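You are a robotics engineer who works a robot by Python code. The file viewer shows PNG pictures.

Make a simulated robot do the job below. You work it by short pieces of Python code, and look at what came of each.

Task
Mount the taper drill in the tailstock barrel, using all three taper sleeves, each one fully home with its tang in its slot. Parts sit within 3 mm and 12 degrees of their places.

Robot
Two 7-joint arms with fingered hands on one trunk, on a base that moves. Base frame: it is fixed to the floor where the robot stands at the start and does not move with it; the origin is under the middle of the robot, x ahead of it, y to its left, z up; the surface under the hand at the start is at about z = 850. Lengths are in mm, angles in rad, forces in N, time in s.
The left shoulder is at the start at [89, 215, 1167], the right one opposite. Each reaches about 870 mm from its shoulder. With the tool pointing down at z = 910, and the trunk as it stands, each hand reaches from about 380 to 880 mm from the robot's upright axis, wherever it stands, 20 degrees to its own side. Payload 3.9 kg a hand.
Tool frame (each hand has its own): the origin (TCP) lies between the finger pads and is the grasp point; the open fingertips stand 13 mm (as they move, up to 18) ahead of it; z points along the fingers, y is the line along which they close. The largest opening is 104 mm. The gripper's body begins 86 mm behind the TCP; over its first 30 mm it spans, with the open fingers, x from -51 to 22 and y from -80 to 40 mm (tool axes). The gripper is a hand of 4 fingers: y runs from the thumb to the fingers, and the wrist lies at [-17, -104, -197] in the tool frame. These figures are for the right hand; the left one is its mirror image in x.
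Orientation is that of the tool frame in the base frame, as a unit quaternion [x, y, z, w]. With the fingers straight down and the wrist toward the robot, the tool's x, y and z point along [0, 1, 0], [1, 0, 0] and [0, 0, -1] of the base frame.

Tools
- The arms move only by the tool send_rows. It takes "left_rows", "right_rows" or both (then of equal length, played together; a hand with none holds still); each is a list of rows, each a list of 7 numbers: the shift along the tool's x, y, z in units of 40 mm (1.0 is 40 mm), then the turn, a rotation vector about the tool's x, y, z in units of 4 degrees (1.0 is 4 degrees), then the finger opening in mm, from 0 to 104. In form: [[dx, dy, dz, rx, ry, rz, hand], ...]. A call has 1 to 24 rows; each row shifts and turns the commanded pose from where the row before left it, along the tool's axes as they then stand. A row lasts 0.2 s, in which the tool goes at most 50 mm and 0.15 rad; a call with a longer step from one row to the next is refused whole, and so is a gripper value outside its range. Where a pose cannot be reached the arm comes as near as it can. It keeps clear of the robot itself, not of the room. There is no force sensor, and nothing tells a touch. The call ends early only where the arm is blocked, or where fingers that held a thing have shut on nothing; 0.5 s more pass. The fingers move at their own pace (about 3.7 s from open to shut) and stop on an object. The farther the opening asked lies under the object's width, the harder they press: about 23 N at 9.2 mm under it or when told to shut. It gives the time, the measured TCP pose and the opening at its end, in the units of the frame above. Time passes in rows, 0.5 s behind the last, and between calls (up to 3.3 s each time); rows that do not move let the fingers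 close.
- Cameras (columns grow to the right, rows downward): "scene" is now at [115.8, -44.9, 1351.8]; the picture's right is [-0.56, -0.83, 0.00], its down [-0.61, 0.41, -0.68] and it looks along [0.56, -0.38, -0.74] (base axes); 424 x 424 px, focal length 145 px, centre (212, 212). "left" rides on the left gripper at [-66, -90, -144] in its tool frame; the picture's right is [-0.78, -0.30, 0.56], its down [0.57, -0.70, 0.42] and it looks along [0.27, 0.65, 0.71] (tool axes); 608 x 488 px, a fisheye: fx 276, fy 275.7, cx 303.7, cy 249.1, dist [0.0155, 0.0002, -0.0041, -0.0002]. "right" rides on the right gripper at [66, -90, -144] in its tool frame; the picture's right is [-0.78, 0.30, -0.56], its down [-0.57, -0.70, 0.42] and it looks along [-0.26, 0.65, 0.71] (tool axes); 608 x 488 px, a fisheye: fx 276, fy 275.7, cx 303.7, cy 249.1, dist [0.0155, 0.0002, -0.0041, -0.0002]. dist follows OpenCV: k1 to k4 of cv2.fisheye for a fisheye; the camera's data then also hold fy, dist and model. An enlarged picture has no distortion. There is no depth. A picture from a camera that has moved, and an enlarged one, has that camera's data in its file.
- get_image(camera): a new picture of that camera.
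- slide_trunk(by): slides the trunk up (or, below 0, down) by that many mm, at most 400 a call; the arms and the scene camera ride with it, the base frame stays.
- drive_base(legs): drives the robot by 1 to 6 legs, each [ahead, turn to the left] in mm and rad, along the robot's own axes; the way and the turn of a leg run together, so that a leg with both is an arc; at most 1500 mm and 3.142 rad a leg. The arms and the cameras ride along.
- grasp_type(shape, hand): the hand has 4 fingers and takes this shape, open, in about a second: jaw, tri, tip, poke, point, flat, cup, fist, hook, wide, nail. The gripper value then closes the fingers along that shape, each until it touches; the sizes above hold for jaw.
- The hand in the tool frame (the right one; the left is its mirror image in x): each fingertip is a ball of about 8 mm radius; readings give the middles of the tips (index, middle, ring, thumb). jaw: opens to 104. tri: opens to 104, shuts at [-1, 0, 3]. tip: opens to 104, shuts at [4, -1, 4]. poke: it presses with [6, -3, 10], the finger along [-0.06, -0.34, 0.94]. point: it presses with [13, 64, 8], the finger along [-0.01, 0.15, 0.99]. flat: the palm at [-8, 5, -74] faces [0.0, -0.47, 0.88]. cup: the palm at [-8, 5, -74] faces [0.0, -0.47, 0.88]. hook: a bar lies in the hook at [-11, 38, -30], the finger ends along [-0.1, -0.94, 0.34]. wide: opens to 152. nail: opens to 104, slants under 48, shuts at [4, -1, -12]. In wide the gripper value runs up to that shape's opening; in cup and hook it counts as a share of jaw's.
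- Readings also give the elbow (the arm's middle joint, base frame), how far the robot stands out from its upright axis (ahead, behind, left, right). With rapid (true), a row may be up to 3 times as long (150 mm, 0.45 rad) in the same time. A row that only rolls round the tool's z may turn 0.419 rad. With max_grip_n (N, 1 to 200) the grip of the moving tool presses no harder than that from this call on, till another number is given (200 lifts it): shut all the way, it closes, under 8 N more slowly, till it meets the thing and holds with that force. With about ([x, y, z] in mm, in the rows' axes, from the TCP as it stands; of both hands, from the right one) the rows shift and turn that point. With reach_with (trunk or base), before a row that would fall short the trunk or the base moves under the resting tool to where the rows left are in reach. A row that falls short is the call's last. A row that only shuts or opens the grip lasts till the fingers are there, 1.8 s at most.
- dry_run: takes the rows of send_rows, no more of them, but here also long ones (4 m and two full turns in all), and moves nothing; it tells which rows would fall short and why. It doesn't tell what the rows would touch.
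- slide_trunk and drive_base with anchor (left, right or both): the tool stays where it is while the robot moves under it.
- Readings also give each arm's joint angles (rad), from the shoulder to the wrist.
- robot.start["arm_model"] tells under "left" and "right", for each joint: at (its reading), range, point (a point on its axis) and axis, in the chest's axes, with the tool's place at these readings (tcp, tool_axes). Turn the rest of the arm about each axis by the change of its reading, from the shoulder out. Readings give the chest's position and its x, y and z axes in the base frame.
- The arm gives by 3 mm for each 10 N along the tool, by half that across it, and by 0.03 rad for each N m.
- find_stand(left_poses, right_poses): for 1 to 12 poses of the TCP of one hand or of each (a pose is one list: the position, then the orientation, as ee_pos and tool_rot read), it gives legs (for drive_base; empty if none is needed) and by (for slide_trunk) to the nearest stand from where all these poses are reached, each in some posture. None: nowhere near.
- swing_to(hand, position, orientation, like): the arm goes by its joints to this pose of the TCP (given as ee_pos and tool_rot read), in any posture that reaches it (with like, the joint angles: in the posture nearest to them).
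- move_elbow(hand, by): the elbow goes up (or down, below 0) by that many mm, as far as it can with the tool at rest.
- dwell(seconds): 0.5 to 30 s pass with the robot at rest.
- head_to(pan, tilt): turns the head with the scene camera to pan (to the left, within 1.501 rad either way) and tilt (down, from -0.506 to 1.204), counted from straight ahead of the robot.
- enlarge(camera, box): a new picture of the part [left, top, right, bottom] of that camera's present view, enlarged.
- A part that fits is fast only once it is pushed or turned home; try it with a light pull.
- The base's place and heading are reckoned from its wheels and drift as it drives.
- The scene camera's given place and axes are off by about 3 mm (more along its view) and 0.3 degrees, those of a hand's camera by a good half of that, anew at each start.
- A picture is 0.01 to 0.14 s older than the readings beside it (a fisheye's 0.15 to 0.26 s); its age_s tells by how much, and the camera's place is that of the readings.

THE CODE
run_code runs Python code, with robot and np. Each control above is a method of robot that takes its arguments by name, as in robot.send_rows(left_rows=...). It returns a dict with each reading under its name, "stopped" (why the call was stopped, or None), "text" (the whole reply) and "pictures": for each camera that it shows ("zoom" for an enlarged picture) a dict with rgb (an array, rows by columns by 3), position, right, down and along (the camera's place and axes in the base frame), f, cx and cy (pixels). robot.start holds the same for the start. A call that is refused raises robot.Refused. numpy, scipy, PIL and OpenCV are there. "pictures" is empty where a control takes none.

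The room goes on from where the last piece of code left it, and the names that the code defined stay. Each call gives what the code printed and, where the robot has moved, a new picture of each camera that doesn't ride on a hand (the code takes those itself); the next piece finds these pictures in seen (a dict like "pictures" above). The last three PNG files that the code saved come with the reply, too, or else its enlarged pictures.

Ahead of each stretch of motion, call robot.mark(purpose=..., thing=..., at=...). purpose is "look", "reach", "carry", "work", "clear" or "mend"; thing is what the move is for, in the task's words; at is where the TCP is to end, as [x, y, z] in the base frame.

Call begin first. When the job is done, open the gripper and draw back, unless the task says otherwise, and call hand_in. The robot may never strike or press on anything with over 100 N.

Request:
begin()

```text
The code runs in /workdir/runs/start0.
clock: 0.0
left_ee_pos: [504.3, -37.3, 1232.8]
left_tool_rot: [0.707, 0.707, 0.0, -0.001]
left_grip_width: 103.7
left_shape: jaw
left_fingertips: [[-12.0, 59.3, 2.6], [10.9, 60.0, 4.1], [34.7, 60.5, -0.3], [-0.1, -60.4, 0.8]]
left_joint angles: [1.943, 0.798, -1.023, 1.487, -1.726, 1.752, -2.054]
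left_elbow: [333.8, 290.4, 1309.0]
right_ee_pos: [411.0, -436.5, 1214.7]
right_tool_rot: [0.707, 0.707, 0.0, 0.0]
right_grip_width: 103.5
right_shape: jaw
right_fingertips: [[12.1, 59.2, 3.4], [-10.9, 59.7, 4.6], [-35.2, 58.7, 0.0], [-0.6, -58.9, 1.2]]
right_joint angles: [0.312, 1.335, 0.719, 2.084, 1.504, -2.011, 0.449]
right_elbow: [137.8, -502.8, 1108.1]
trunk travel left (down, up): [-593.0, 347.0]
robot x, y, heading: [-1.9, -0.9, 0.005]
stands out: [581.0, 235.0, 365.0, 577.0]
chest position: [-0.5, 0.3, 1140.3]
chest axes: [[1.0, 0.0, -0.0002], [0.0, 1.0, 0.0001], [0.0002, -0.0001, 1.0]]
head pan, tilt: [-0.599, 0.826]
at 0 s; pictures: scene
```

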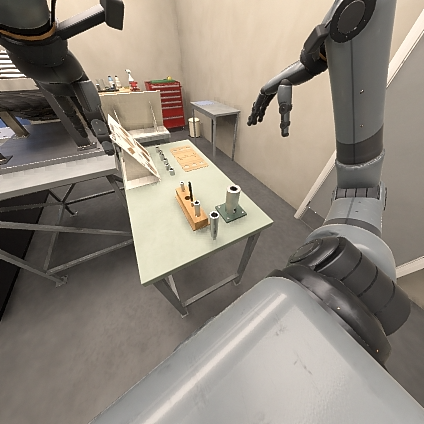

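```python
from PIL import Image
print(robot.start.keys())
print(robot.start['text'] if 'text' in robot.start else '')
r=robot.enlarge(camera='scene',box=[165,165,255,255])
print(r['text'])
z=r['pictures']['zoom']
print({k:v for k,v in z.items() if k!='rgb'}, z['rgb'].shape)
Image.fromarray(z['rgb']).save('z0.png')
r2=robot.enlarge(camera='scene',box=[90,90,290,290])
Image.fromarray(r2['pictures']['zoom']['rgb']).save('z1.png')
print(robot.start['arm_model'])
```

```text
dict_keys(['stopped', 'text', 'clock', 'left_ee_pos', 'left_tool_rot', 'left_grip_width', 'left_shape', 'left_fingertips', 'left_joint angles', 'left_elbow', 'right_ee_pos', 'right_tool_rot', 'right_grip_width', 'right_shape', 'right_fingertips', 'right_joint angles', 'right_elbow', 'trunk travel left (down, up)', 'robot x, y, heading', 'stands out', 'chest position', 'chest axes', 'head pan, tilt', 'pictures', 'arm_model'])
clock: 0.0
left_ee_pos: [504.3, -37.3, 1232.8]
left_tool_rot: [0.707, 0.707, 0.0, -0.001]
left_grip_width: 103.7
left_shape: jaw
left_fingertips: [[-12.0, 59.3, 2.6], [10.9, 60.0, 4.1], [34.7, 60.5, -0.3], [-0.1, -60.4, 0.8]]
left_joint angles: [1.943, 0.798, -1.023, 1.487, -1.726, 1.752, -2.054]
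left_elbow: [333.8, 290.4, 1309.0]
right_ee_pos: [411.0, -436.5, 1214.7]
right_tool_rot: [0.707, 0.707, 0.0, 0.0]
right_grip_width: 103.5
right_shape: jaw
right_fingertips: [[12.1, 59.2, 3.4], [-10.9, 59.7, 4.6], [-35.2, 58.7, 0.0], [-0.6, -58.9, 1.2]]
right_joint angles: [0.312, 1.335, 0.719, 2.084, 1.504, -2.011, 0.449]
right_elbow: [137.8, -502.8, 1108.1]
trunk travel left (down, up): [-593.0, 347.0]
robot x, y, heading: [-1.9, -0.9, 0.005]
stands out: [581.0, 235.0, 365.0, 577.0]
chest position: [-0.5, 0.3, 1140.3]
chest axes: [[1.0, 0.0, -0.0002], [0.0, 1.0, 0.0001], [0.0002, -0.0001, 1.0]]
head pan, tilt: [-0.599, 0.826]
4.71 times; it has an f, cx and cy of its own
{'position': array([ 115.8,  -44.9, 1351.8]), 'right': array([-0.5633, -0.8262,  0.    ]), 'down': array([-0.6074,  0.4141, -0.678 ]), 'along': array([ 0.5602, -0.3819, -0.7351]), 'f': 682.4, 'cx': 221.4, 'cy': 221.4, 'age_s': 0.036} (424, 424, 3)
{'left': {'at': [1.94308, 0.79744, -1.02189, 1.48737, -1.72596, 1.75266, -2.05513], 'range': [[-1.15192, 2.96706], [-0.40143, 2.56563], [-2.56563, 2.56563], [0.03491, 2.51327], [-2.86234, 2.86234], [-2.00713, 2.00713], [-3.00197, 3.00197]], 'point': [[69.8, 153.7, 0.1], [88.9, 214.9, 26.8], [160.0, 246.3, 65.5], [331.3, 292.5, 167.4], [383.1, 210.6, 225.5], [399.2, -19.8, 290.1], [432.3, -19.8, 246.2]], 'axis': [[0.0, -0.9554, -0.2954], [-0.3639, -0.2752, 0.8899], [-0.8186, -0.3614, -0.4464], [0.5423, -0.2301, -0.8081], [-0.2569, 0.8703, -0.4202], [0.7066, 0.4658, 0.5327], [-0.602, 0.0, 0.7985]], 'slides': [False, False, False, False, False, False, False], 'tcp': [503.7, -36.6, 93.6], 'tool_axes': [[-0.0002, 1.0, -0.0002], [1.0, 0.0002, 0.0003], [0.0003, -0.0002, -1.0]]}, 'right': {'at': [0.31241, 1.33605, 0.71873, 2.0834, 1.50412, -2.0101, 0.44872], 'range':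 [[-1.15192, 2.96706], [-0.40143, 2.56563], [-2.56563, 2.56563], [0.03491, 2.51327], [-2.86234, 2.86234], [-2.00713, 2.00713], [-3.00197, 3.00197]], 'point': [[69.8, -153.4, 0.1], [76.1, -222.6, 1.1], [89.7, -306.3, -17.1], [137.6, -504.5, -34.5], [192.7, -488.1, 62.9], [305.6, -452.6, 271.4], [338.7, -452.6, 227.5]], 'axis': [[0.0, -0.9553, 0.2957], [-0.9515, -0.0909, -0.2938], [0.1567, -0.9653, -0.2089], [-0.8257, -0.2441, 0.5085], [0.3953, 0.3926, 0.8304], [0.3465, -0.901, 0.261], [0.6019, 0.0001, -0.7986]], 'slides': [False, False, False, False, False, False, False], 'tcp': [410.1, -435.8, 74.9], 'tool_axes': [[0.0, 1.0, 0.0001], [1.0, 0.0, 0.0001], [0.0001, 0.0001, -1.0]]}}
at 0 s; pictures: z0.png, z1.png
```

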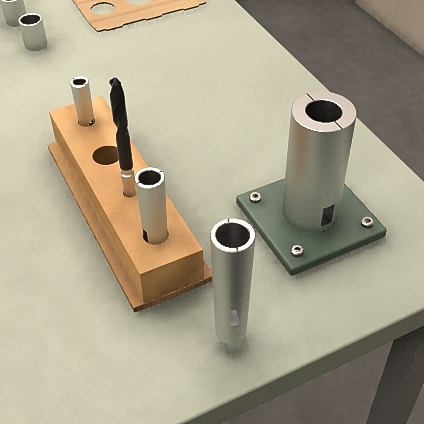

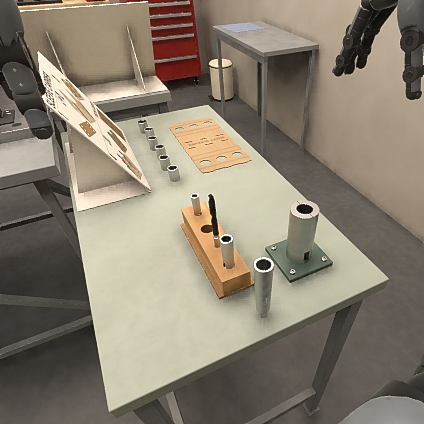

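```python
def zoom(cam,box,name=None,scale=2):
    r=robot.enlarge(camera=cam,box=box)
    z=r['pictures']['zoom']
    if name:
        im=Image.fromarray(z['rgb'])
        im.resize((im.width*scale,im.height*scale),Image.LANCZOS).save(name)
    return z
Z={}
Z['barrel']=zoom('scene',[210,180,254,224],'z0.png')
Z['big']=zoom('scene',[194,204,234,244],'z1.png')
Z['block']=zoom('scene',[168,176,218,226],'z2.png')
```

```text
at 0 s; pictures: z0.png, z1.png, z2.png
```

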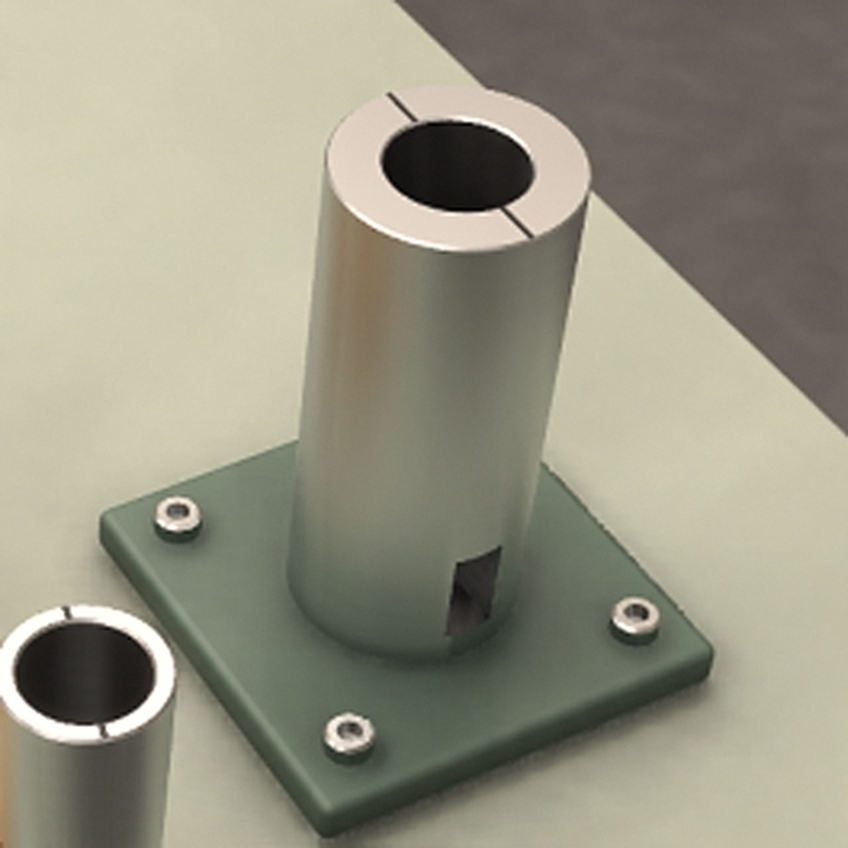

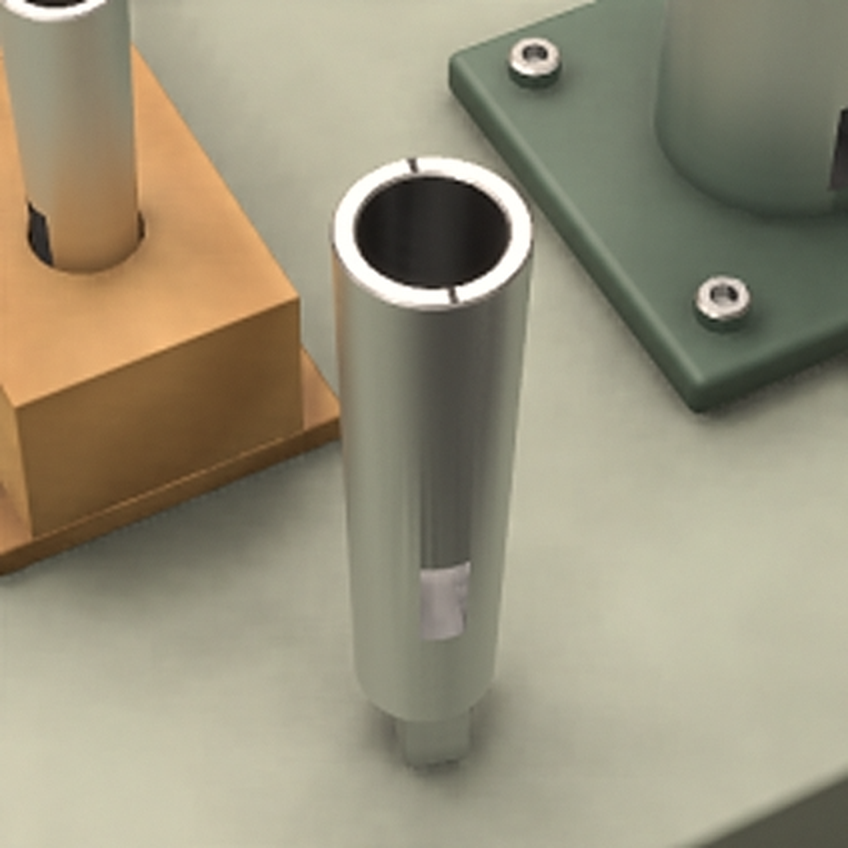

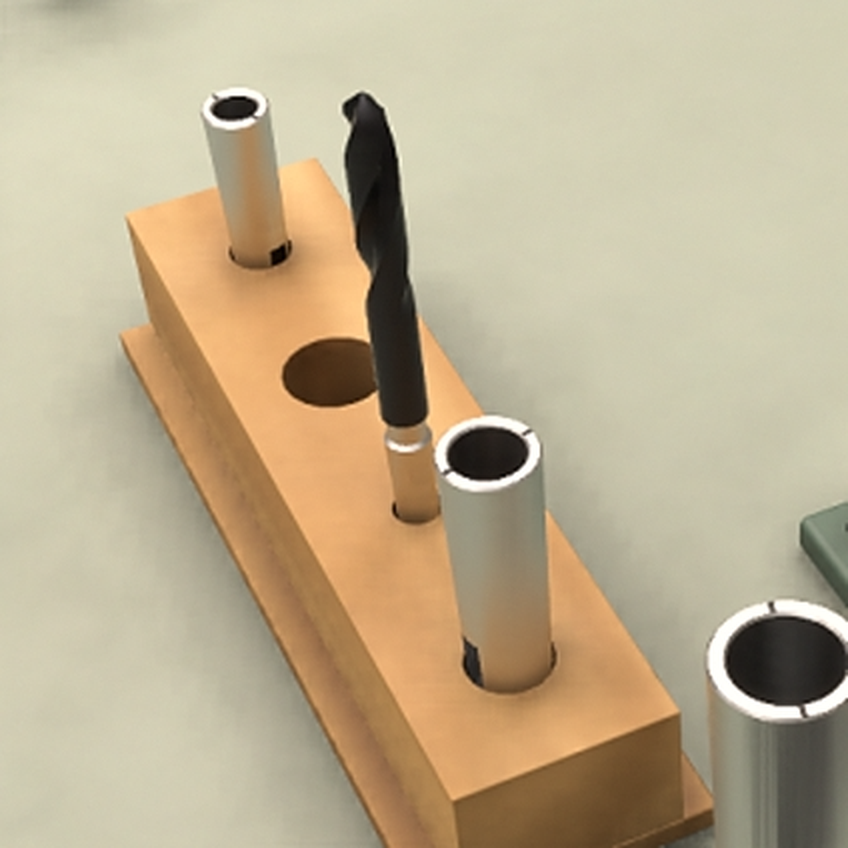

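```python
def pic(cam,name=None,scale=2):
    r=robot.get_image(camera=cam)
    z=r['pictures'][cam]
    if name:
        im=Image.fromarray(z['rgb'])
        im.resize((int(im.width*scale),int(im.height*scale)),Image.LANCZOS).save(name)
    return z
R0=pic('right','r0.png'); L0=pic('left','l0.png'); S0=pic('scene','s0.png')
for z in (R0,L0,S0): print({k:v for k,v in z.items() if k!='rgb'})
```

```text
{'position': array([ 320.5, -371.6, 1358.4]), 'right': array([ 0.2954, -0.7764,  0.5567]), 'down': array([-0.7011, -0.572 , -0.4257]), 'along': array([ 0.649 , -0.2646, -0.7134]), 'f': 276.0, 'cx': 303.7, 'cy': 249.1, 'fy': 275.7, 'dist': array([ 0.0155,  0.0002, -0.0041, -0.0002]), 'model': 'fisheye', 'age_s': 0.258}
{'position': array([ 413.3, -103.5, 1377. ]), 'right': array([-0.2953, -0.7757, -0.5577]), 'down': array([-0.7013,  0.5724, -0.4249]), 'along': array([ 0.6488,  0.2657, -0.7131]), 'f': 276.0, 'cx': 303.7, 'cy': 249.1, 'fy': 275.7, 'dist': array([ 0.0155,  0.0002, -0.0041, -0.0002]), 'model': 'fisheye', 'age_s': 0.168}
{'position': array([ 115.8,  -44.9, 1351.8]), 'right': array([-0.5633, -0.8262,  0.    ]), 'down': array([-0.6074,  0.4141, -0.678 ]), 'along': array([ 0.5602, -0.3819, -0.7351]), 'f': 144.8, 'cx': 212.0, 'cy': 212.0, 'age_s': 0.036}
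at 0 s; pictures: r0.png, l0.png, s0.png
```

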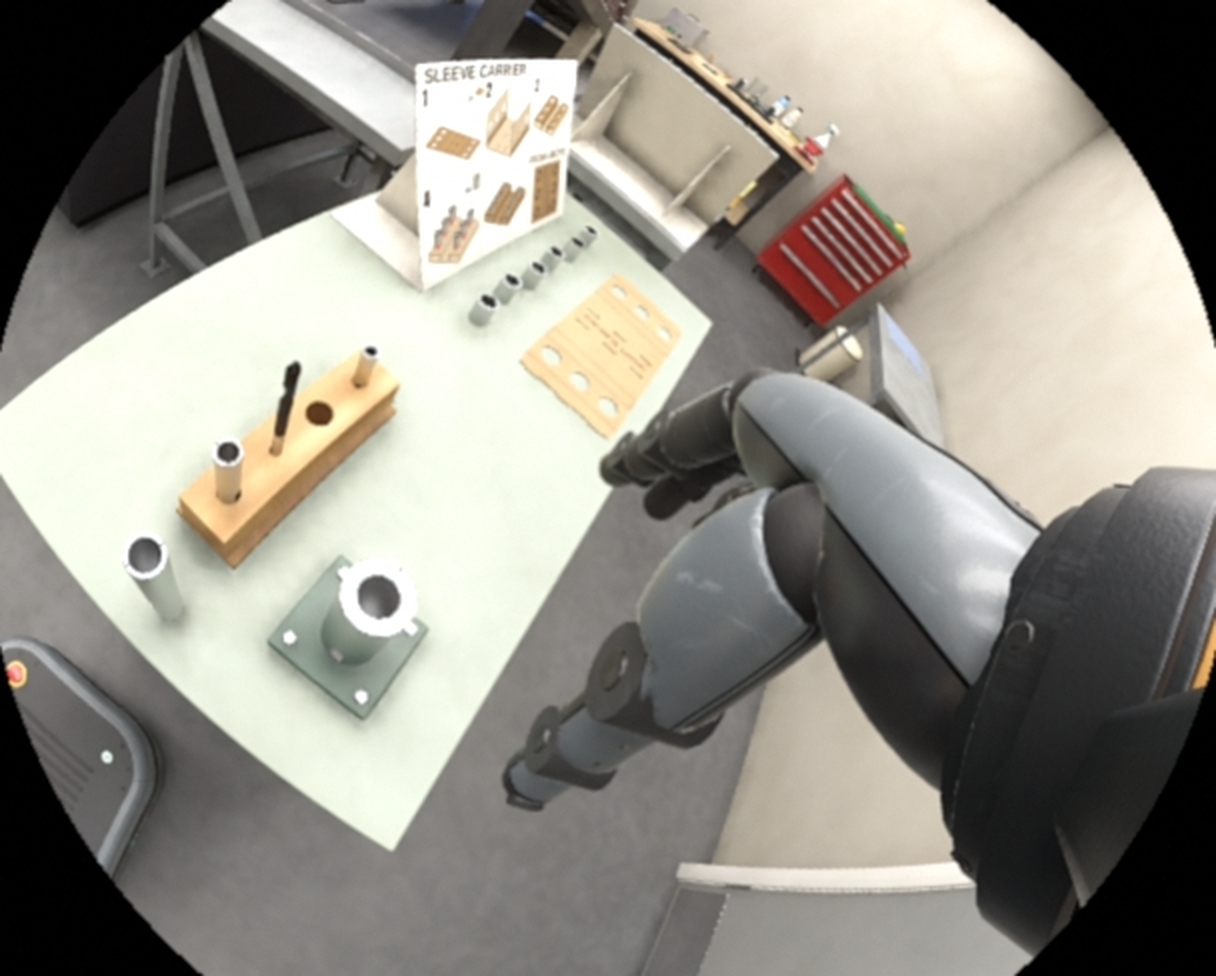

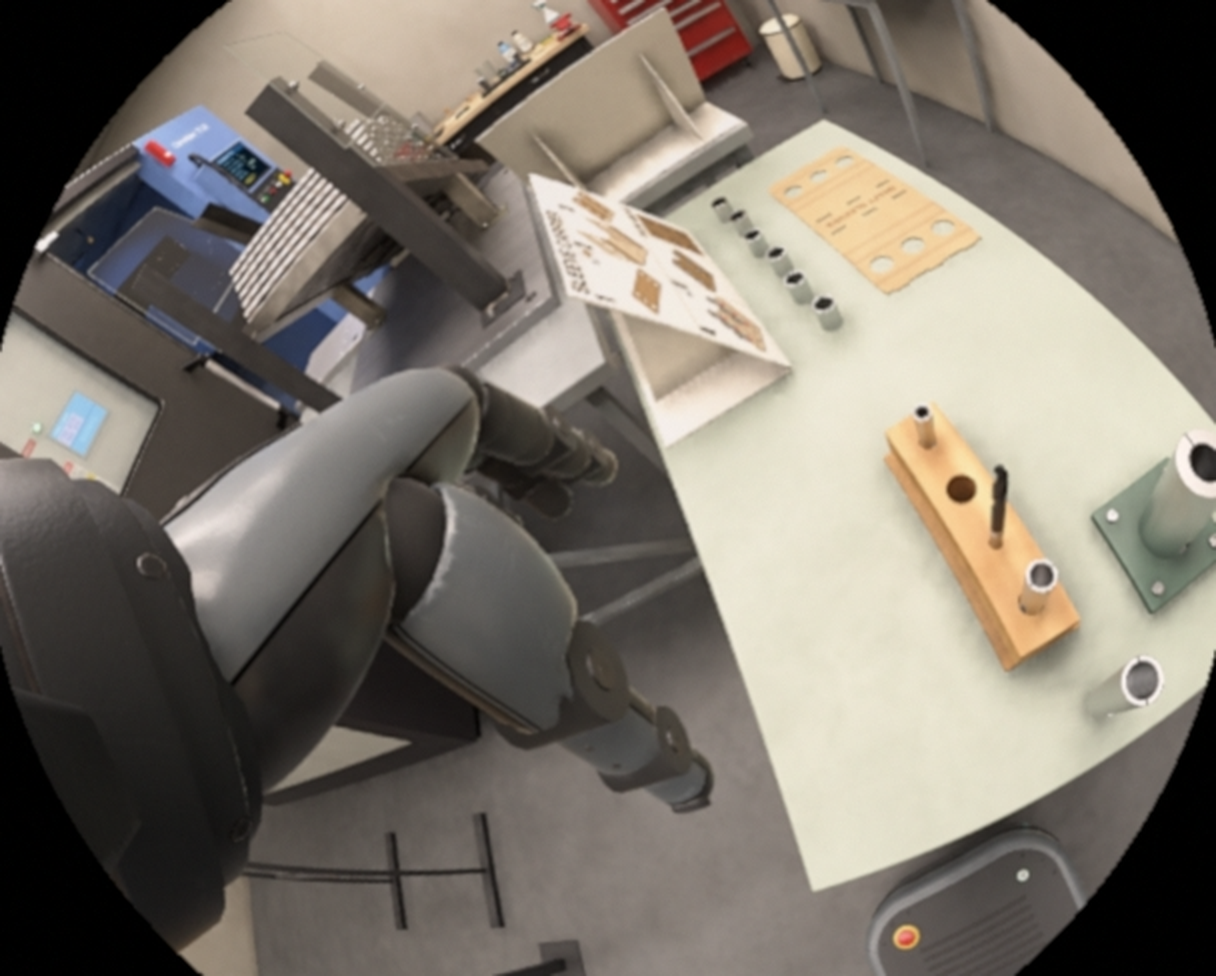

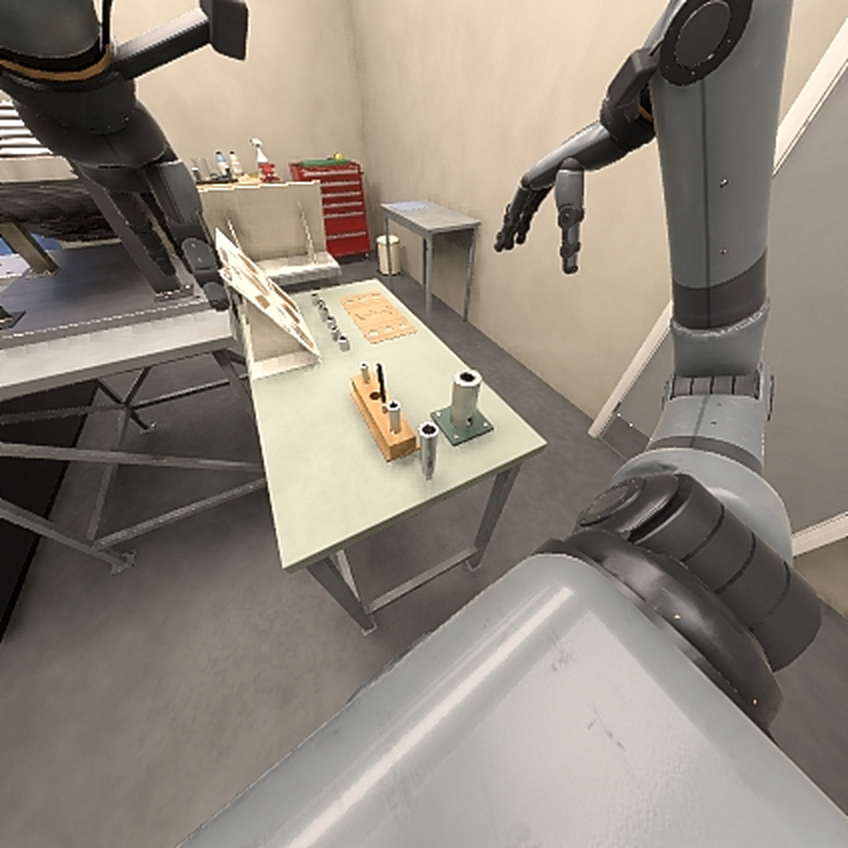

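```python
Z['r_barrel']=zoom('right',[128,268,224,364],'z0.png')
Z['r_big']=zoom('right',[45,258,109,322],'z1.png')
Z['r_block']=zoom('right',[84,165,208,289],'z2.png')
for k in ('r_barrel','r_big','r_block'): print({kk:v for kk,v in Z[k].items() if kk!='rgb'},Z[k]['rgb'].shape)
```

```text
{'position': array([ 320.5, -371.6, 1358.4]), 'right': array([ 0.2954, -0.7764,  0.5567]), 'down': array([-0.7011, -0.572 , -0.4257]), 'along': array([ 0.649 , -0.2646, -0.7134]), 'f': 1240.9, 'cx': 976.3, 'cy': -59.4, 'age_s': 0.258} (608, 608, 3)
{'position': array([ 320.5, -371.6, 1358.4]), 'right': array([ 0.2954, -0.7764,  0.5567]), 'down': array([-0.7011, -0.572 , -0.4257]), 'along': array([ 0.649 , -0.2646, -0.7134]), 'f': 1124.3, 'cx': 1556.0, 'cy': 62.7, 'age_s': 0.258} (608, 608, 3)
{'position': array([ 320.5, -371.6, 1358.4]), 'right': array([ 0.2954, -0.7764,  0.5567]), 'down': array([-0.7011, -0.572 , -0.4257]), 'along': array([ 0.649 , -0.2646, -0.7134]), 'f': 881.8, 'cx': 926.4, 'cy': 399.8, 'age_s': 0.258} (608, 608, 3)
at 0 s; pictures: z0.png, z1.png, z2.png
```

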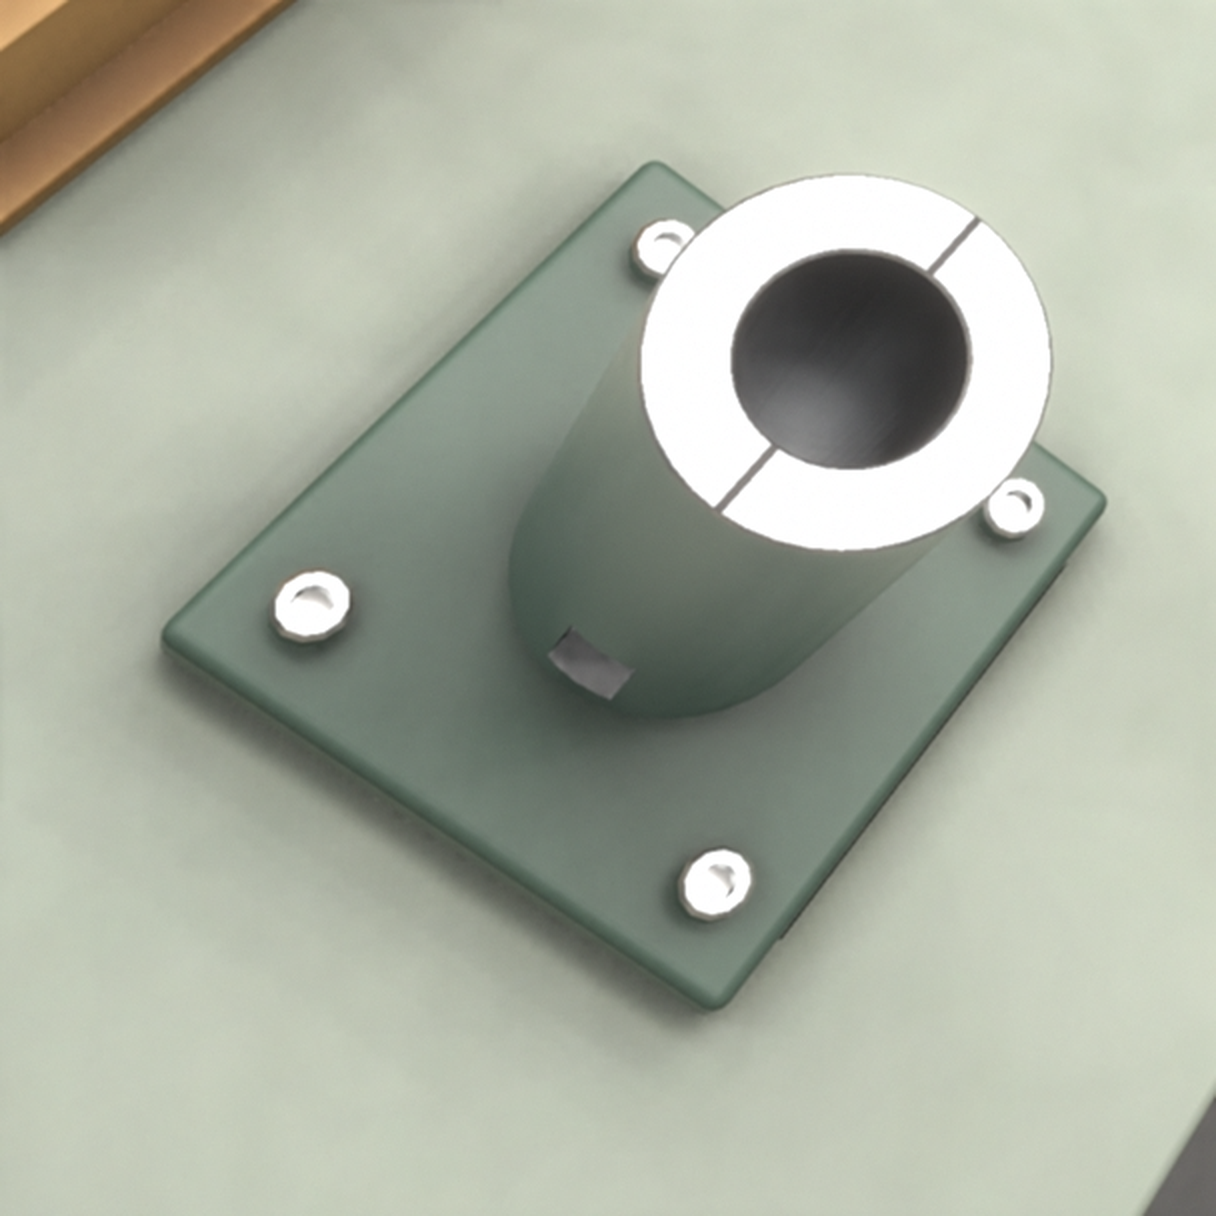

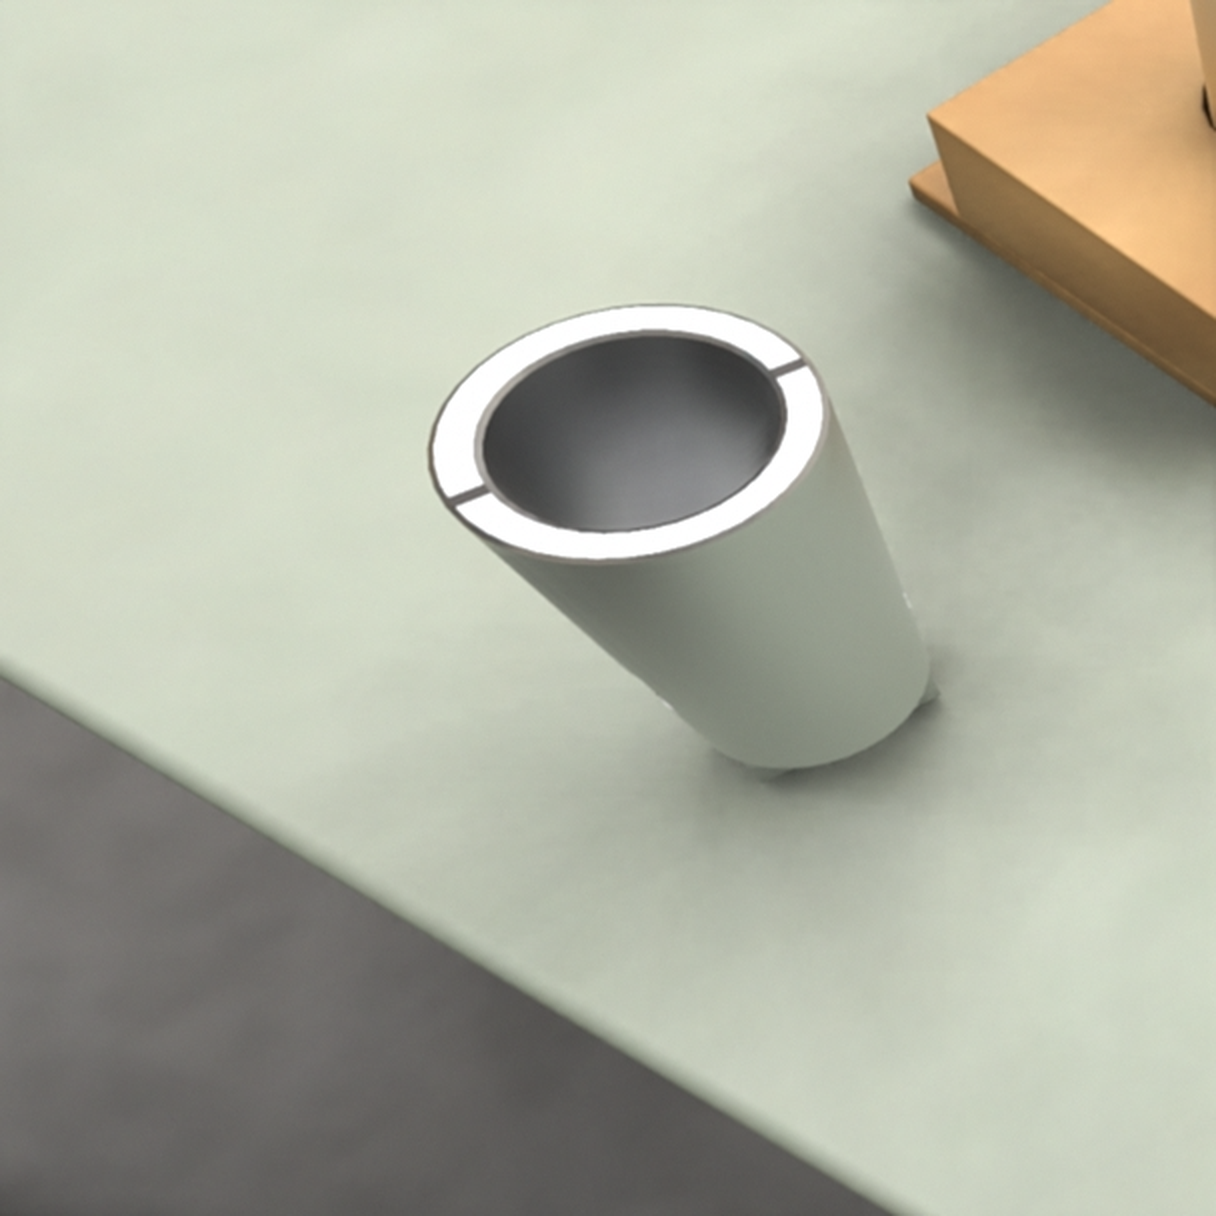

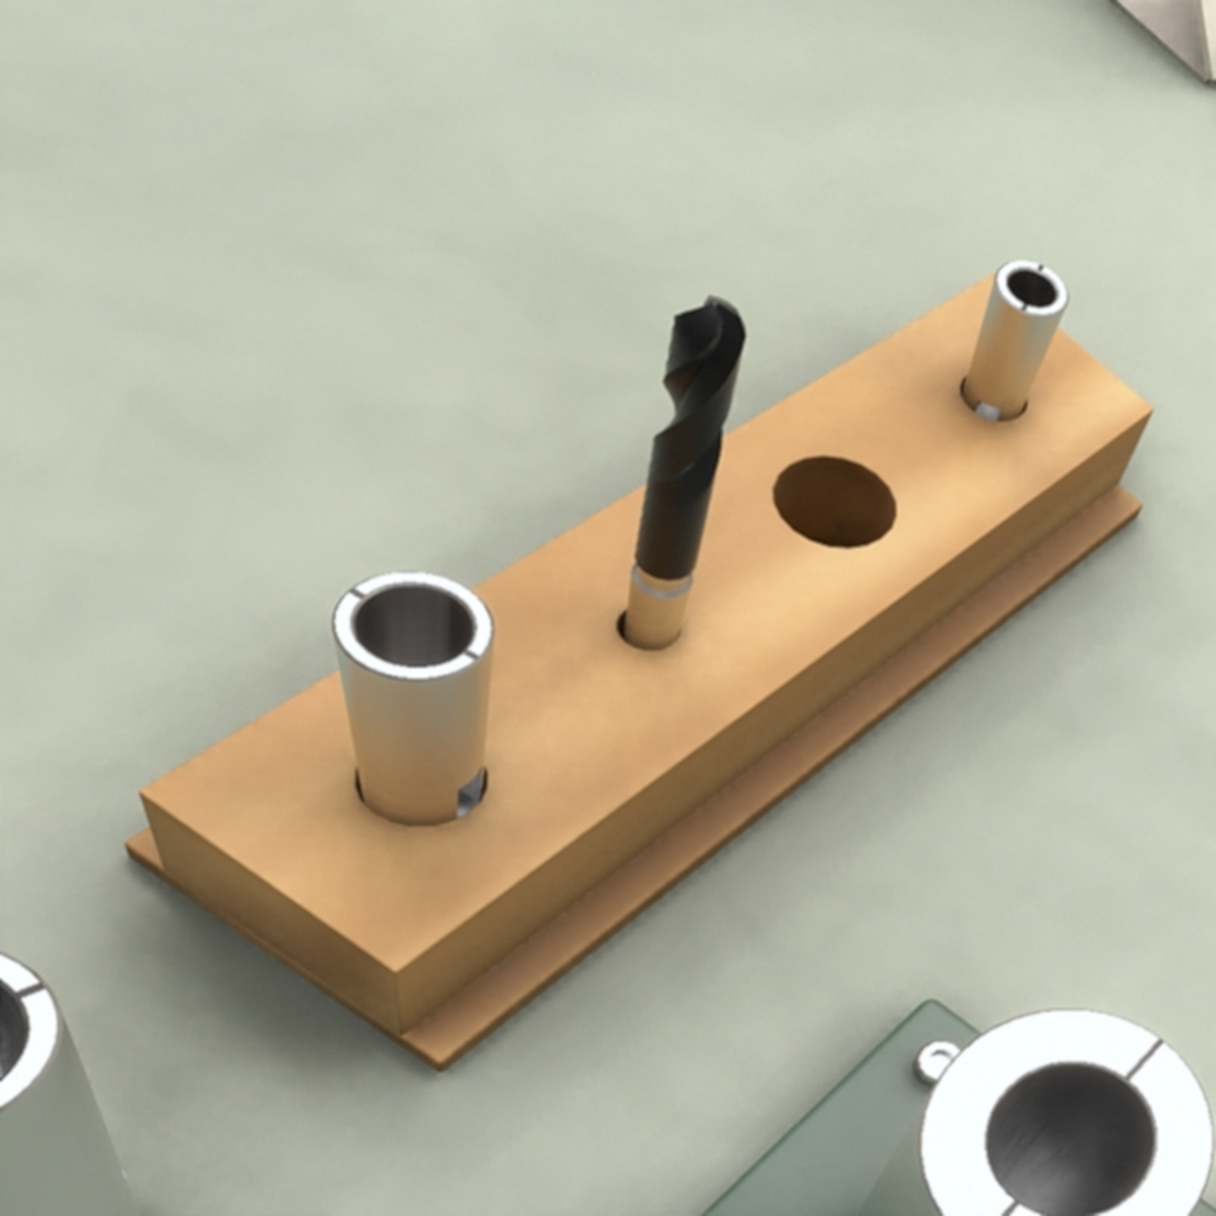

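```python
Z['l_barrel']=zoom('left',[512,210,608,310],'z0.png')
Z['l_big']=zoom('left',[532,312,596,376],'z1.png')
Z['l_block']=zoom('left',[420,195,565,340],'z2.png')
for k in ('l_barrel','l_big','l_block'): print({kk:v for kk,v in Z[k].items() if kk!='rgb'},Z[k]['rgb'].shape)
```

```text
{'position': array([ 413.3, -103.5, 1377. ]), 'right': array([-0.2953, -0.7757, -0.5577]), 'down': array([-0.7013,  0.5724, -0.4249]), 'along': array([ 0.6488,  0.2657, -0.7131]), 'f': 576.3, 'cx': -535.9, 'cy': 261.4, 'age_s': 0.168} (608, 608, 3)
{'position': array([ 413.3, -103.5, 1377. ]), 'right': array([-0.2953, -0.7757, -0.5577]), 'down': array([-0.7013,  0.5724, -0.4249]), 'along': array([ 0.6488,  0.2657, -0.7131]), 'f': 330.1, 'cx': -100.0, 'cy': -100.0, 'age_s': 0.168} (608, 608, 3)
{'position': array([ 413.3, -103.5, 1377. ]), 'right': array([-0.2953, -0.7757, -0.5577]), 'down': array([-0.7013,  0.5724, -0.4249]), 'along': array([ 0.6488,  0.2657, -0.7131]), 'f': 610.8, 'cx': -273.6, 'cy': 238.2, 'age_s': 0.168} (608, 608, 3)
at 0 s; pictures: z0.png, z1.png, z2.png
```

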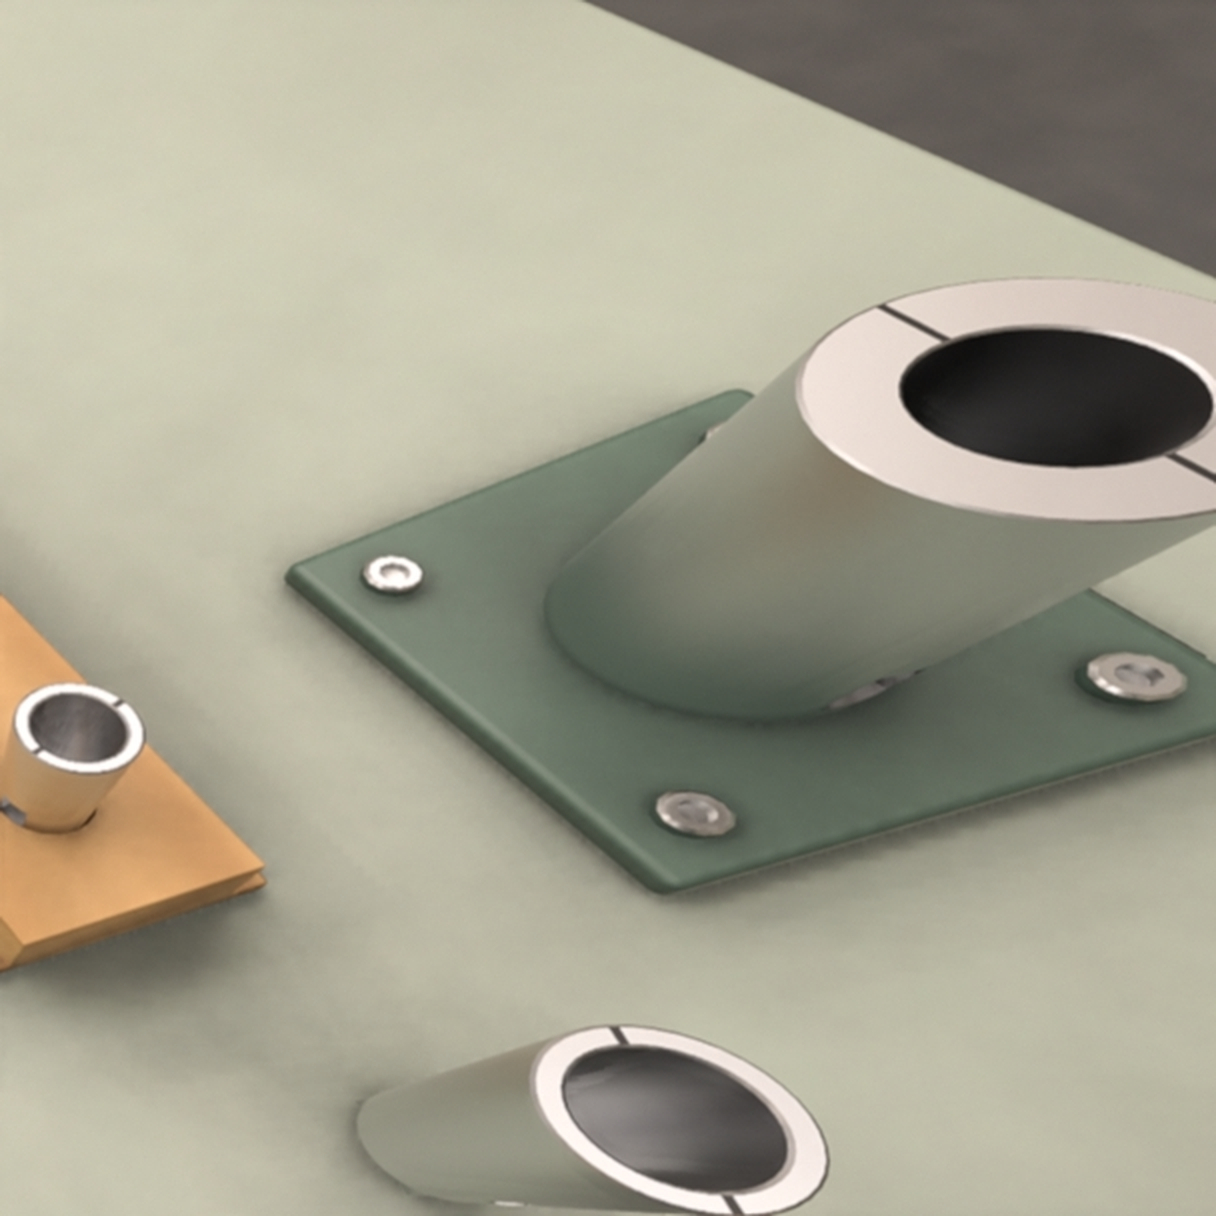

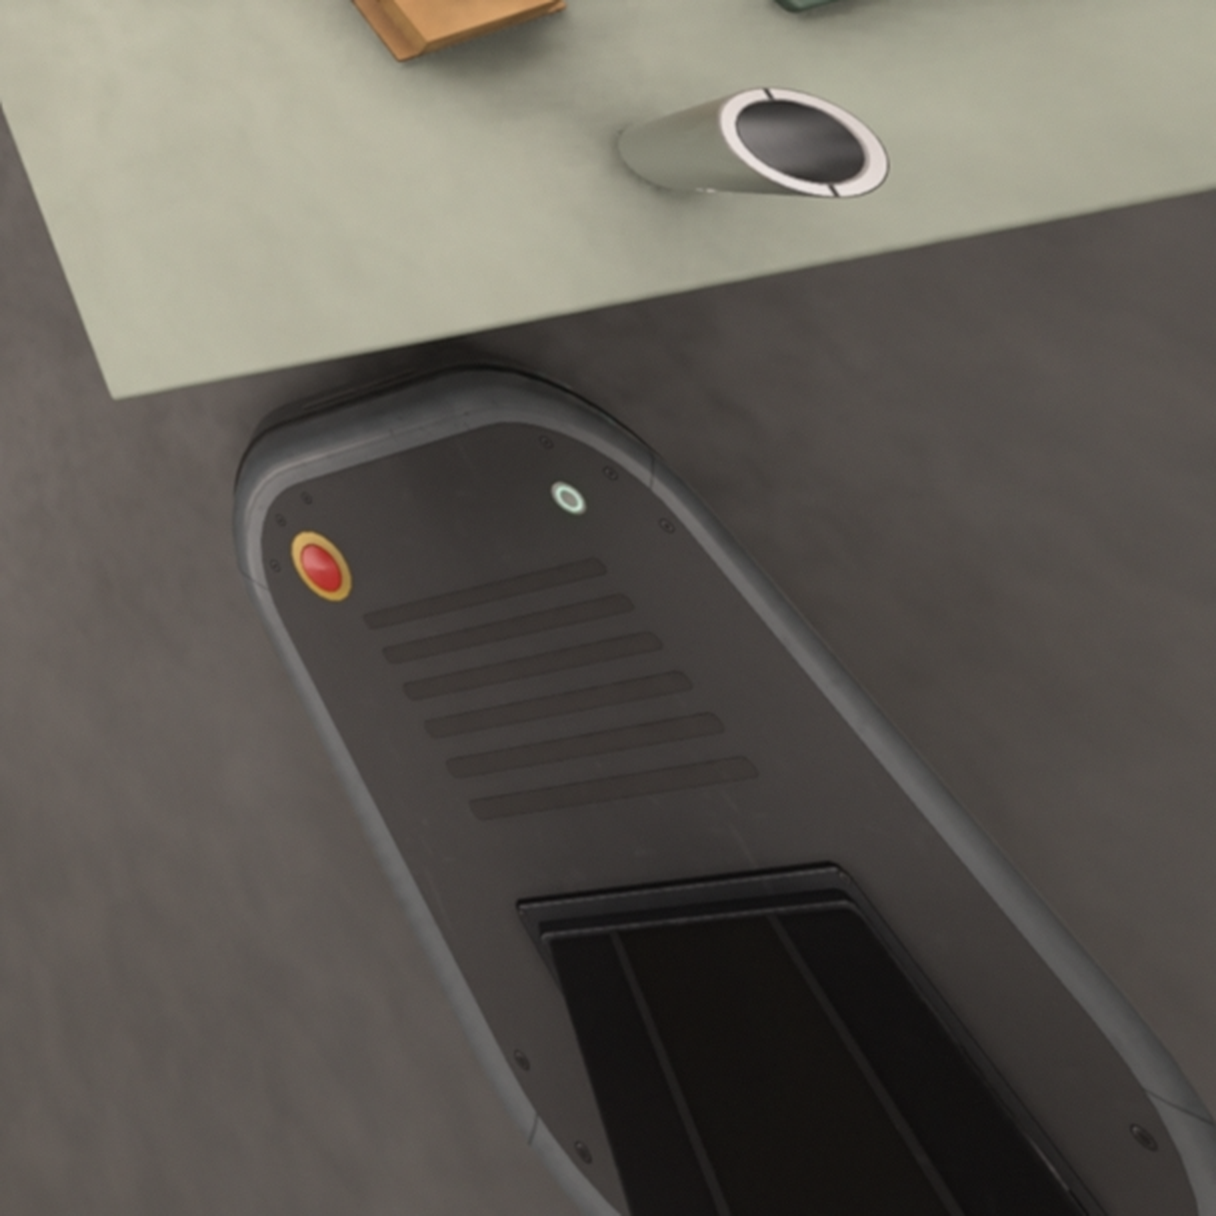

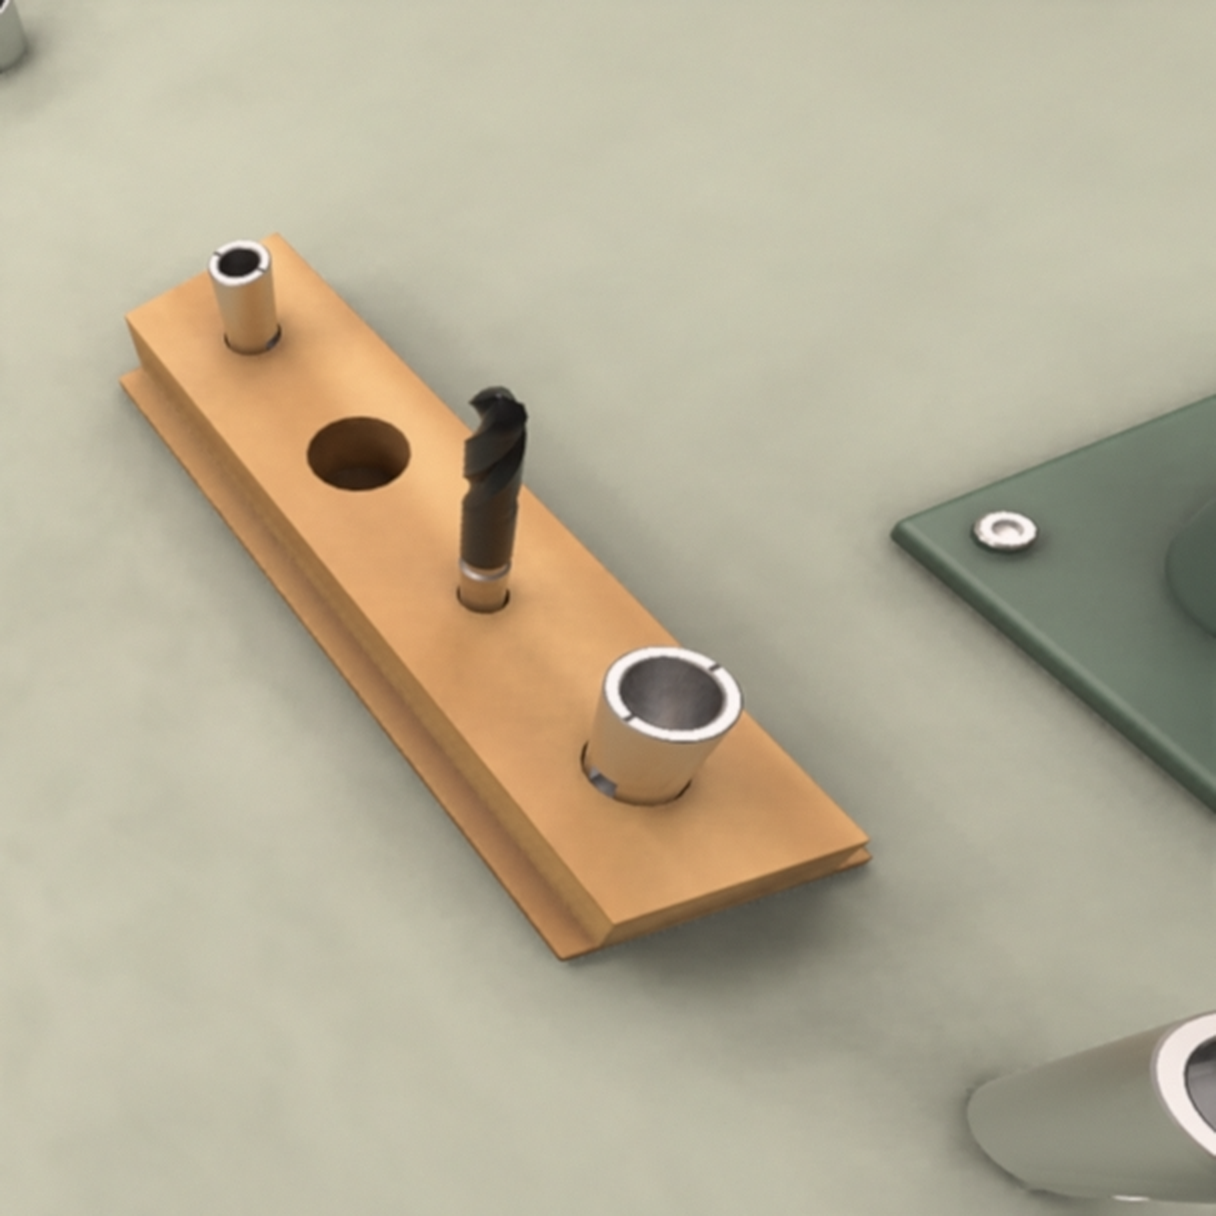

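```python
from scipy.spatial.transform import Rotation as Rot
from scipy.optimize import least_squares
import cv2
np.set_printoptions(precision=2,suppress=True,linewidth=160)
def camR(z):
    M=np.stack([z['right'],z['down'],z['along']],1)
    U,_,Vt=np.linalg.svd(M); return U@Vt
def proj(z,P,corr=None,s=2):
    R=camR(z); p=np.array(z['position'],float)
    if corr is not None:
        p=p+R@corr[:3]; R=R@Rot.from_rotvec(corr[3:6]).as_matrix()
    Q=(np.atleast_2d(P)-p)@R
    uv=np.stack([z['f']*Q[:,0]/Q[:,2]+z['cx'],z['f']*Q[:,1]/Q[:,2]+z['cy']],1)*s
    return uv if np.ndim(P)>1 else uv[0]
def ray(z,uv,corr=None,s=2):
    R=camR(z); p=np.array(z['position'],float)
    if corr is not None:
        p=p+R@corr[:3]; R=R@Rot.from_rotvec(corr[3:6]).as_matrix()
    d=R@np.array([(uv[0]/s-z['cx'])/z['f'],(uv[1]/s-z['cy'])/z['f'],1]); return p,d/np.linalg.norm(d)
def tri(rays):
    A=np.zeros((3,3));b=np.zeros(3)
    for p,d in rays:
        M=np.eye(3)-np.outer(d,d);A+=M;b+=M@p
    X=np.linalg.solve(A,b)
    return X,[np.linalg.norm(np.cross(X-p,d)) for p,d in rays]
def onz(z,uv,h,corr=None,s=2):
    p,d=ray(z,uv,corr,s); return p+d*(h-p[2])/d[2]
obs={
'bar_fo':{'barrel':(389,93),'r_barrel':(979,218),'l_barrel':(881,306)},
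'bar_no':{'barrel':(533,237),'r_barrel':(720,512)},
'bar_fi':{'barrel':(417,121),'r_barrel':(929,273),'l_barrel':(947,339)},
'bar_ni':{'barrel':(503,208),'r_barrel':(776,448),'l_barrel':(1172,455)},
'boltA':{'barrel':(177,512),'r_barrel':(666,245),'l_barrel':(393,573)},
'boltB':{'barrel':(349,732),'r_barrel':(312,604),'l_barrel':(695,812)},
'boltC':{'barrel':(635,613),'r_barrel':(716,882),'l_barrel':(1137,676)},
'big_f':{'big':(413,164),'r_big':(788,367),'l_barrel':(619,1035)},
'big_n':{'big':(452,295),'r_big':(467,496),'l_barrel':(733,1205)},
'mid_l':{'block':(447,473),'r_block':(357,593),'l_block':(628,717)},
'mid_r':{'block':(528,431),'r_block':(473,655),'l_block':(716,666)},
'sm_f':{'block':(214,97),'r_block':(1040,267),'l_block':(217,254)},
'sm_n':{'block':(255,117),'r_block':(1025,307),'l_block':(263,269)},
'blk_nl':{'block':(455,800),'r_block':(140,793),'l_block':(614,925)},
'blk_nr':{'block':(680,713),'r_block':(396,971),'l_block':(868,840)},
'blk_fl':{'block':(126,216),'l_block':(126,317)},
'blk_fr':{'block':(317,158),'r_block':(1153,410),'l_block':(277,233)},
'hole':{'block':(333,372),'r_block':(835,502),'l_block':(358,453)},
}
def camof(k): return 'right' if k.startswith('r_') else 'left' if k.startswith('l_') else 'scene'
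X0={}
for n,o in obs.items():
    X,e=tri([ray(Z[k],uv) for k,uv in o.items()]); X0[n]=X; print(n,X,np.round(e,2))
names=list(obs); cams=['scene','right','left']
sig={'scene':np.array([2,2,3.5,.004,.004,.004]),'right':np.array([1.2,1.2,2,.003,.003,.003]),'left':np.array([1.2,1.2,2,.003,.003,.003])}
def res(x):
    C={c:x[6*i:6*i+6] for i,c in enumerate(cams)}
    out=[C[c]/sig[c] for c in cams]
    for j,n in enumerate(names):
        P=x[18+3*j:21+3*j]
        for k,uv in obs[n].items(): out.append((proj(Z[k],P,C[camof(k)])-uv)/1.5)
    return np.concatenate(out)
x=least_squares(res,np.concatenate([np.zeros(18)]+[X0[n] for n in names]),x_scale='jac')
C0={c:x.x[6*i:6*i+6] for i,c in enumerate(cams)}
for c in cams: print(c,C0[c][:3],np.degrees(C0[c][3:]))
XB={n:x.x[18+3*j:21+3*j] for j,n in enumerate(names)}
for n in names: print(n,XB[n])
print(np.sqrt(np.mean(x.fun[18:]**2))*1.5)
for a,b in (('bar_fo','bar_no'),('bar_fi','bar_ni'),('big_f','big_n'),('mid_l','mid_r'),('sm_f','sm_n')):
    d=XB[a]-XB[b]; print(a,(XB[a]+XB[b])/2,np.linalg.norm(d),np.degrees(np.arctan2(d[1],d[0])))
```

```text
bar_fo [ 483.02 -387.03  985.76] [2.9  2.55 2.58]
bar_no [ 430.09 -380.82  981.82] [1.72 1.72]
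bar_fi [ 472.   -385.77  985.73] [2.92 2.42 2.75]
bar_ni [ 439.26 -382.21  985.45] [2.89 2.51 2.86]
boltA [ 500.12 -347.97  864.7 ] [2.81 2.89 2.61]
boltB [ 420.32 -339.18  864.18] [2.7  2.7  2.97]
boltC [ 411.19 -418.97  864.35] [2.93 2.72 3.3 ]
big_f [ 392.7  -240.58  988.74] [2.25 2.21 2.49]
big_n [ 366.24 -229.92  988.74] [2.26 2.13 2.63]
mid_l [ 483.49 -214.36  967.79] [2.18 2.31 2.1 ]
mid_r [ 484.67 -236.33  968.27] [2.24 2.29 2.15]
sm_f [ 671.35 -243.33  947.52] [2.49 2.54 1.36]
sm_n [ 656.17 -248.69  947.86] [2.6  2.65 1.64]
blk_nl [ 452.32 -191.59  897.48] [1.72 2.38 1.89]
blk_nr [ 445.91 -250.73  896.95] [2.28 2.63 2.38]
blk_fl [ 704.14 -221.93  891.24] [0.63 0.63]
blk_fr [ 694.74 -279.89  896.74] [2.69 2.69 1.24]
hole [ 603.87 -238.86  897.17] [2.31 2.39 1.98]
scene [ 1.28 -1.33 -0.4 ] [ 0.24 -0.17 -0.24]
right [ 0.11  0.13 -0.96] [-0.11 -0.07 -0.01]
left [-0.23  0.43  2.18] [ 0.13 -0.04  0.17]
bar_fo [ 482.95 -385.59  988.09]
bar_no [ 428.51 -379.67  987.84]
bar_fi [ 471.93 -384.28  988.03]
bar_ni [ 439.34 -380.84  987.83]
boltA [ 499.88 -346.61  867.99]
boltB [ 420.5  -337.97  867.32]
boltC [ 411.29 -417.18  867.95]
big_f [ 393.13 -239.92  990.6 ]
big_n [ 366.75 -229.34  990.52]
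mid_l [ 483.52 -213.7   969.96]
mid_r [ 484.69 -235.6   970.46]
sm_f [ 670.46 -242.46  950.09]
sm_n [ 655.36 -247.79  950.42]
blk_nl [ 452.6  -191.17  899.83]
blk_nr [ 446.12 -250.02  899.5 ]
blk_fl [ 699.26 -219.01  900.25]
blk_fr [ 693.59 -278.84  899.78]
hole [ 603.24 -238.04  900.  ]
0.49682866132671233
bar_fo [ 455.73 -382.63  987.96] 54.7638118844184 -6.207628367685096
bar_fi [ 455.64 -382.56  987.93] 32.777962516012224 -6.019874077807633
big_f [ 379.94 -234.63  990.56] 28.427493732289918 -21.85659113263277
mid_l [ 484.1  -224.65  970.21] 21.938629311075132 93.06596709634995
sm_f [ 662.91 -245.13  950.25] 16.01736942876897 19.46286765863867
at 0 s; pictures: none, as the robot has not moved
```

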